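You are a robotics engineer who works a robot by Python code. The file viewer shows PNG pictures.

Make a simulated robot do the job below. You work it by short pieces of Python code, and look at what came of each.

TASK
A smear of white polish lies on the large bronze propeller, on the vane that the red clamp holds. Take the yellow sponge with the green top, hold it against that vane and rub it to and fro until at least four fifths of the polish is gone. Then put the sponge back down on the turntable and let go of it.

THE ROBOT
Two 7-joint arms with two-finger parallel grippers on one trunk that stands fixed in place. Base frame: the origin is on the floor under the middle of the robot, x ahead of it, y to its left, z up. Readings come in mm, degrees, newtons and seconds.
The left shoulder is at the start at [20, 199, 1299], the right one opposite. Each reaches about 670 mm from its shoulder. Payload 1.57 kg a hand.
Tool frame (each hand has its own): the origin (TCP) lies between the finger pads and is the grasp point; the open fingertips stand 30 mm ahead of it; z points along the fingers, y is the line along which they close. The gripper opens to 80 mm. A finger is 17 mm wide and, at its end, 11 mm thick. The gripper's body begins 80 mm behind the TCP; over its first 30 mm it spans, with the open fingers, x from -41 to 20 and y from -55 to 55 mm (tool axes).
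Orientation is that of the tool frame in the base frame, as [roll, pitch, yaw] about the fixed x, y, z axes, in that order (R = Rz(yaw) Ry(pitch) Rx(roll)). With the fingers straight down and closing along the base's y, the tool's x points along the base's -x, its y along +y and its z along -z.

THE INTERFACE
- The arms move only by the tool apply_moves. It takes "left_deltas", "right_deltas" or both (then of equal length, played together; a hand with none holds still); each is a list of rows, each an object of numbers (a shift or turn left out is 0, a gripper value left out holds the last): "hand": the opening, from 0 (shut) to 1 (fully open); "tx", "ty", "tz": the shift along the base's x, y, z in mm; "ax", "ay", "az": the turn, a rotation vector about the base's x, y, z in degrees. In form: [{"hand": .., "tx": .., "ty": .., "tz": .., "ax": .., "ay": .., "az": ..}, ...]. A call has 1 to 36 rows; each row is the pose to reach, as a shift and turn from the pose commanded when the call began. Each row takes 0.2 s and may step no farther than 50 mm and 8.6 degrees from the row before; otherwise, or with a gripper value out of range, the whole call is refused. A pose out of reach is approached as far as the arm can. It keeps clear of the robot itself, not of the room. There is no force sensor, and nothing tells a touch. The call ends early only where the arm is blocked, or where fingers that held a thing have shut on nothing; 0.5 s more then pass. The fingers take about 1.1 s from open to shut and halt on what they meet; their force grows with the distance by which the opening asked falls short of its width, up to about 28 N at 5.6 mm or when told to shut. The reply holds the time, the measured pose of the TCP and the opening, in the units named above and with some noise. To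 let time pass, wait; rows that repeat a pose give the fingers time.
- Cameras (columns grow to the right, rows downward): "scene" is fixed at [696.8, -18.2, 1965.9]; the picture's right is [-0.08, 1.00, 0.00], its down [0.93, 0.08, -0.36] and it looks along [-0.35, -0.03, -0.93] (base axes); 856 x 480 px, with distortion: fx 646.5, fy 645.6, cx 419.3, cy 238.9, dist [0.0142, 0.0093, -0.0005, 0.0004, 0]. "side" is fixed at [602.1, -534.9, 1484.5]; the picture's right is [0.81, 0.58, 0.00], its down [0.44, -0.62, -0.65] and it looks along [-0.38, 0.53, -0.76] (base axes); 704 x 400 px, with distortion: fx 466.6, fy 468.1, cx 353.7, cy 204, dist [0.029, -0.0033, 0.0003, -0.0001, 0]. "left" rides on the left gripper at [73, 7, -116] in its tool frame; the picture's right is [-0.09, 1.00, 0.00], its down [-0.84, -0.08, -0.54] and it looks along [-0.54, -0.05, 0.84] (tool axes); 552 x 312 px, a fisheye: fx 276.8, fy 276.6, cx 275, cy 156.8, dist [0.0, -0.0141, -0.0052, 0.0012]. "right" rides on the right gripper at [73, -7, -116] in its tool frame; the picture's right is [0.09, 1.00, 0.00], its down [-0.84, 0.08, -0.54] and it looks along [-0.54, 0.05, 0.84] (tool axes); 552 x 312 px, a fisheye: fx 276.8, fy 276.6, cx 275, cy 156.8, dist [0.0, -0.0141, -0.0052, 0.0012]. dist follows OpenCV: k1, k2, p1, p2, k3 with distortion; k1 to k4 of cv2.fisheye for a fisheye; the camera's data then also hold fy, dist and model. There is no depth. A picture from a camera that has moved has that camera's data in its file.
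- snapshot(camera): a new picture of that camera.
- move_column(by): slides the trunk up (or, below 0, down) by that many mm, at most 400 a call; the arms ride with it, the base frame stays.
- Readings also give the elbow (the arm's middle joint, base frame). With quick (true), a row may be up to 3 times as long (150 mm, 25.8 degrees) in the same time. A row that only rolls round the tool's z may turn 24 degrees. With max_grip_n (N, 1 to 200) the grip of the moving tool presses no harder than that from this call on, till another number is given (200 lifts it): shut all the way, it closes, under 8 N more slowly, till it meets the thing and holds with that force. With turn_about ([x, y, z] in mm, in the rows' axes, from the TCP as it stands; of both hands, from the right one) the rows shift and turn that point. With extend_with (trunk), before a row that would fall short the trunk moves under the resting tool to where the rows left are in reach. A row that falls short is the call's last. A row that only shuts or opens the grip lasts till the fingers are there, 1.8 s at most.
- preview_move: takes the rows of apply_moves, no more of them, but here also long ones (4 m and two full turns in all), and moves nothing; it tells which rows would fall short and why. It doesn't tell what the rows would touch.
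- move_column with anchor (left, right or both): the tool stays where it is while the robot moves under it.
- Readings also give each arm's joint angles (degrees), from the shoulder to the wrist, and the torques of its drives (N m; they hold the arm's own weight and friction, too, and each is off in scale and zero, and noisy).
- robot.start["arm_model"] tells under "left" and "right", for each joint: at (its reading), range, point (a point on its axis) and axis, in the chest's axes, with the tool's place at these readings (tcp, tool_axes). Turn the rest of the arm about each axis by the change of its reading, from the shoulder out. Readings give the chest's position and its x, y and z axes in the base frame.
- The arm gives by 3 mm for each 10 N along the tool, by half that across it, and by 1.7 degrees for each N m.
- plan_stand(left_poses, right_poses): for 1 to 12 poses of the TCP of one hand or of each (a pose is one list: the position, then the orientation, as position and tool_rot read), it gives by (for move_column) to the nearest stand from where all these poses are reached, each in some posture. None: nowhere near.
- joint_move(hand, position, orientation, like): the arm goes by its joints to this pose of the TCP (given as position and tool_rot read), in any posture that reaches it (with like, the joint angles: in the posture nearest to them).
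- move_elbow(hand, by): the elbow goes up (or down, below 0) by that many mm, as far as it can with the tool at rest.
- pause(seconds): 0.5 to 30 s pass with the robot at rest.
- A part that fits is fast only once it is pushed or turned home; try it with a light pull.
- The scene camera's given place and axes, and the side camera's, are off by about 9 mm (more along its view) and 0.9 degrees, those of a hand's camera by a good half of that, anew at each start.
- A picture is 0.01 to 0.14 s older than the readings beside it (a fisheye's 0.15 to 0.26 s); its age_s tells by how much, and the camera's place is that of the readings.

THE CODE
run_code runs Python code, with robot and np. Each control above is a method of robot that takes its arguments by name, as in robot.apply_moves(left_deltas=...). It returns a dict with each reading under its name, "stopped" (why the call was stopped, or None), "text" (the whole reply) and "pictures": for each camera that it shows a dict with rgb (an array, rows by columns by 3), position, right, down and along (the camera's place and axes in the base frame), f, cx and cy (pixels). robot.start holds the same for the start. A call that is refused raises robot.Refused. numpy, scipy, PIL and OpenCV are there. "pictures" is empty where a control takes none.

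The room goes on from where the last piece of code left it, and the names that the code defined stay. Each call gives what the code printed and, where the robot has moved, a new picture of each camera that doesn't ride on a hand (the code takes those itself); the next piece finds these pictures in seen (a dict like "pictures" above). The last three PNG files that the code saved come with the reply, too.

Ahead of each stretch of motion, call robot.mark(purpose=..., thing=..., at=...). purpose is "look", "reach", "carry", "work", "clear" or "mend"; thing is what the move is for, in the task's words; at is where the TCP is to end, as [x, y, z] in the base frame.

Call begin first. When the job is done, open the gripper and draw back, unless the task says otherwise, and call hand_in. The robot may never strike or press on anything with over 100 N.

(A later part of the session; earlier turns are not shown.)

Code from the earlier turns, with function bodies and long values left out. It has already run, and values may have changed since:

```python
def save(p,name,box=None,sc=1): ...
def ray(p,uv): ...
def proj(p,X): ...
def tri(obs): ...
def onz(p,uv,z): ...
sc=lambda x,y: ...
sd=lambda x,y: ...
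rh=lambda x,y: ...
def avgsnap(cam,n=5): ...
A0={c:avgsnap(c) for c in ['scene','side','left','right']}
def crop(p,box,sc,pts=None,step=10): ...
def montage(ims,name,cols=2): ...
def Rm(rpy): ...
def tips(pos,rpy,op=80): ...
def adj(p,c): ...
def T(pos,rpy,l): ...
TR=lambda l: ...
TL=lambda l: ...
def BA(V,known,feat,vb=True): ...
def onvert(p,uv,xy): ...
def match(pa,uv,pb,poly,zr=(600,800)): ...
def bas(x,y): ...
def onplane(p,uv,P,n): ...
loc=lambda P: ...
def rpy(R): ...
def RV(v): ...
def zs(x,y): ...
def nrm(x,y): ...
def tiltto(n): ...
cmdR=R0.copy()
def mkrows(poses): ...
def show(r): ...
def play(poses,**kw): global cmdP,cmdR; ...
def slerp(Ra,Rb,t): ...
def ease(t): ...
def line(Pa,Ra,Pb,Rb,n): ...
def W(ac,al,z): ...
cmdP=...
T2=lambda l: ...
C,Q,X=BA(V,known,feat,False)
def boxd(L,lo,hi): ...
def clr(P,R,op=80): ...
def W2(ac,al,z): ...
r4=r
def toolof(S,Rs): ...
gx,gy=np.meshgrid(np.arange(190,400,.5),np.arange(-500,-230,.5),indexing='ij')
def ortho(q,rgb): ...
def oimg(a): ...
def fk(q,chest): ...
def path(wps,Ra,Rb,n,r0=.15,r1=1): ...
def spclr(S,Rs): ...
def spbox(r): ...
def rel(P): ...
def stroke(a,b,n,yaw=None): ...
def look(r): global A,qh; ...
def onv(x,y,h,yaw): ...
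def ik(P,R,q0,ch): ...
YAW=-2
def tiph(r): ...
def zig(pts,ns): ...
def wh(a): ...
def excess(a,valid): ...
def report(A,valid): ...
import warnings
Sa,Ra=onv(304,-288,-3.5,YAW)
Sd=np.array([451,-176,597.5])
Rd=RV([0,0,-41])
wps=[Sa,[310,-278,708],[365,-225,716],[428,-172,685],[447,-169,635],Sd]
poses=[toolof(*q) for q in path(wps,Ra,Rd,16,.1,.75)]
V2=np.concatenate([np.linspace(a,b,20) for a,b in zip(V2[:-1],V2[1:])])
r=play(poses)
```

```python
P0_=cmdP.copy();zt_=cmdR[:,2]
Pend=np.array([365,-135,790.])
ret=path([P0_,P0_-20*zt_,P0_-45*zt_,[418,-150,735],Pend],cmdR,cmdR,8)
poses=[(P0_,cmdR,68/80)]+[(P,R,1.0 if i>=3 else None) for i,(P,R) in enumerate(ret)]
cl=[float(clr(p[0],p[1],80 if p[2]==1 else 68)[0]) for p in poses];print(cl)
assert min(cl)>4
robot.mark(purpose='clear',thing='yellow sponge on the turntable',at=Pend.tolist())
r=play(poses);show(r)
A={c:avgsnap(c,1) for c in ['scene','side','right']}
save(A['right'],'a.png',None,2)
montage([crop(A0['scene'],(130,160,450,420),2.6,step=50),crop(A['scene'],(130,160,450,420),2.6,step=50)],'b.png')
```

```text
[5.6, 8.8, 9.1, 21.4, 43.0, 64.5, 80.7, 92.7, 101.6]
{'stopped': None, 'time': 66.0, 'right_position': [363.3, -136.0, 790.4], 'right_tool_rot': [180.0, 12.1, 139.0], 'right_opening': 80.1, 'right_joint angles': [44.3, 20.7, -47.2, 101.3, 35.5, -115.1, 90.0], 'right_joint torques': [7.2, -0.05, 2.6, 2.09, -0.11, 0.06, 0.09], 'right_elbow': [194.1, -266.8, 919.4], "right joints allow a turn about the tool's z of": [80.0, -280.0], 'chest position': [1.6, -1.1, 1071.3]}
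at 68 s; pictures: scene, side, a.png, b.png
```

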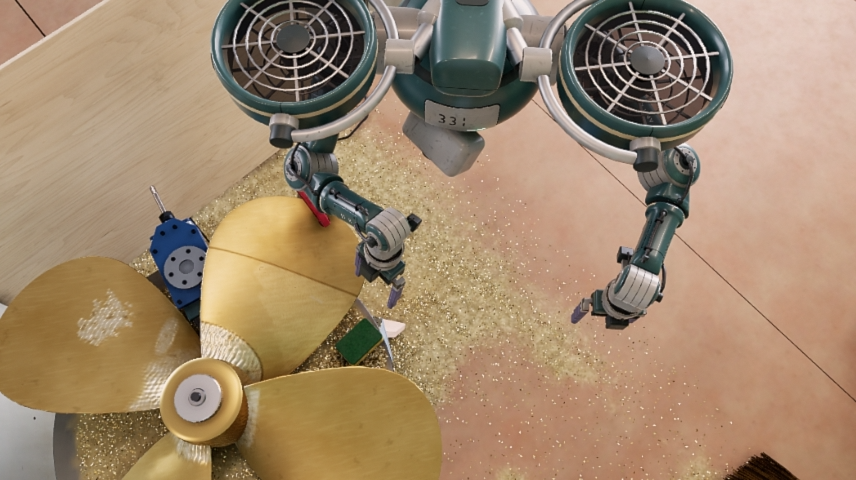

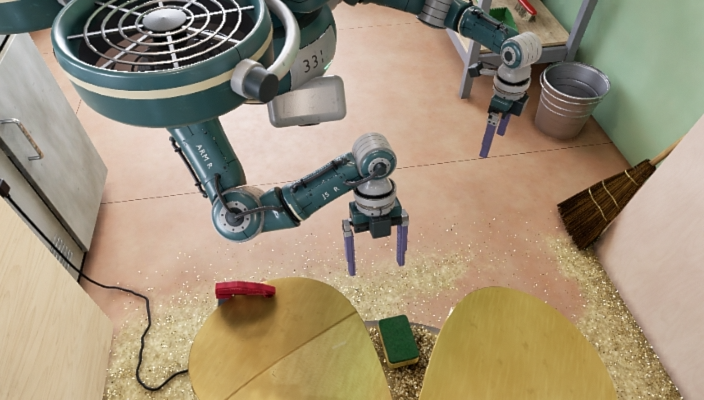

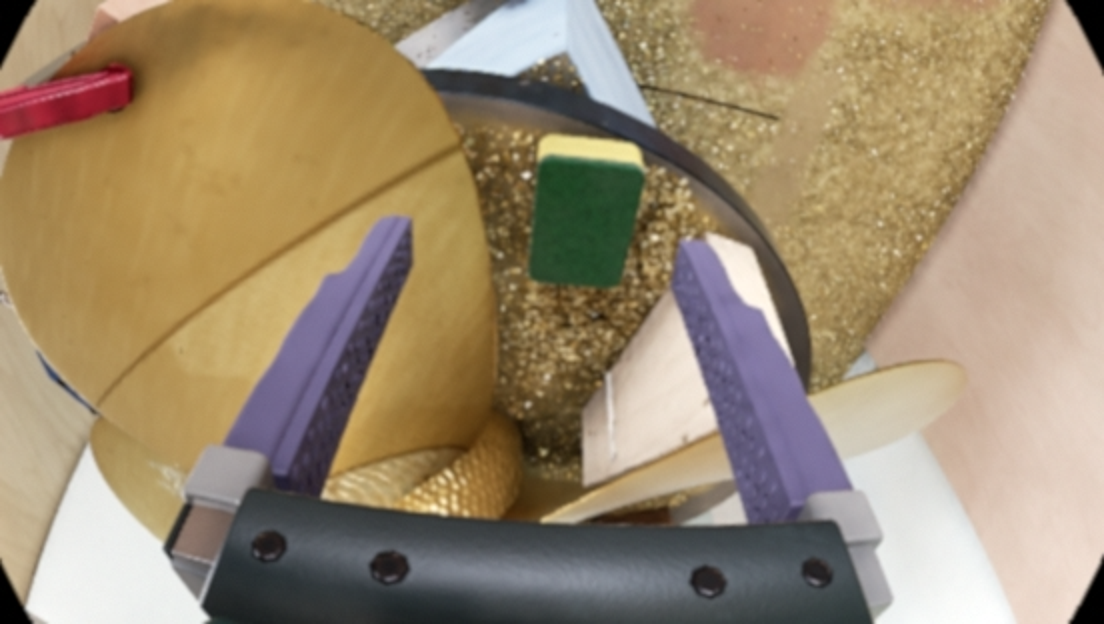

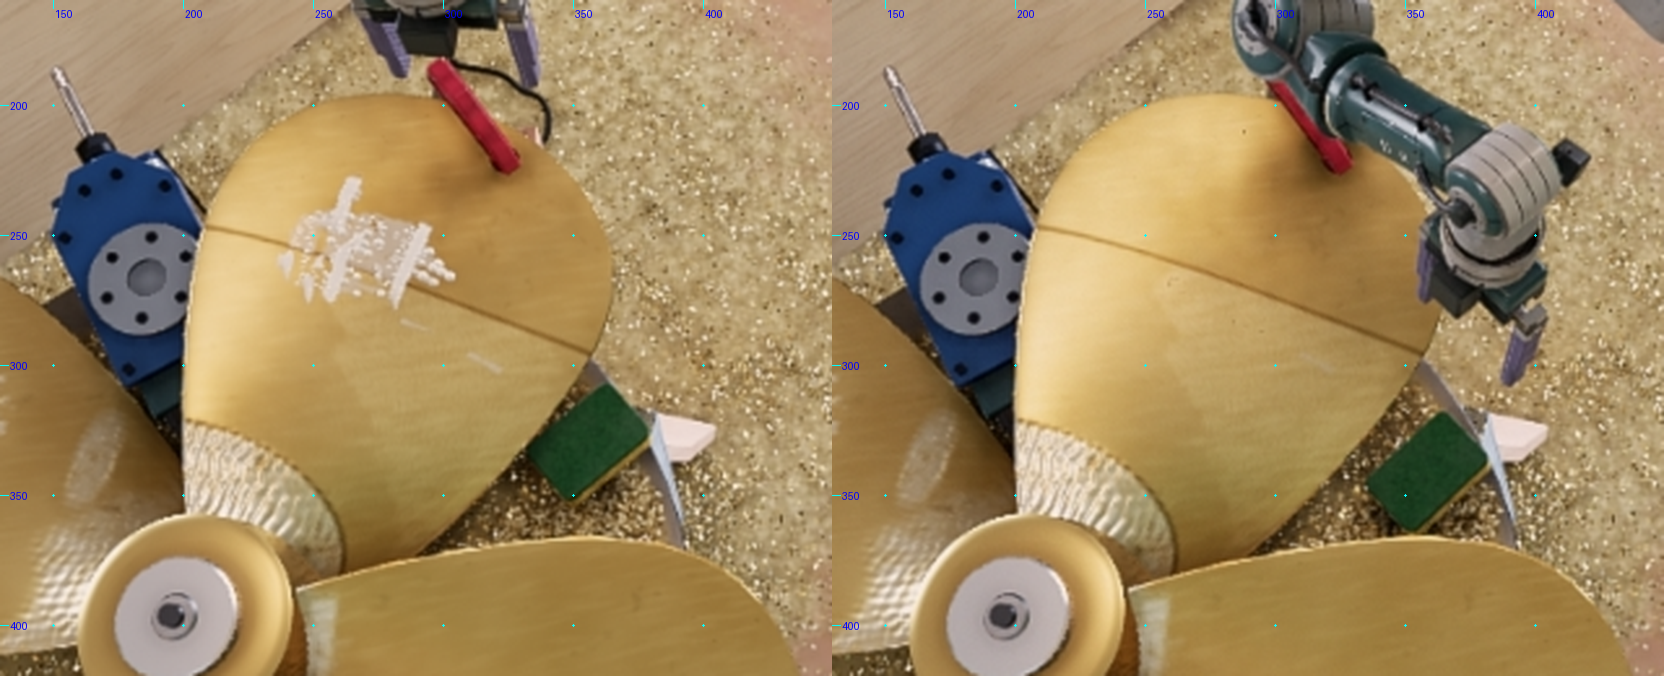

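Request:
hand_in()

```text
Handed in.
```

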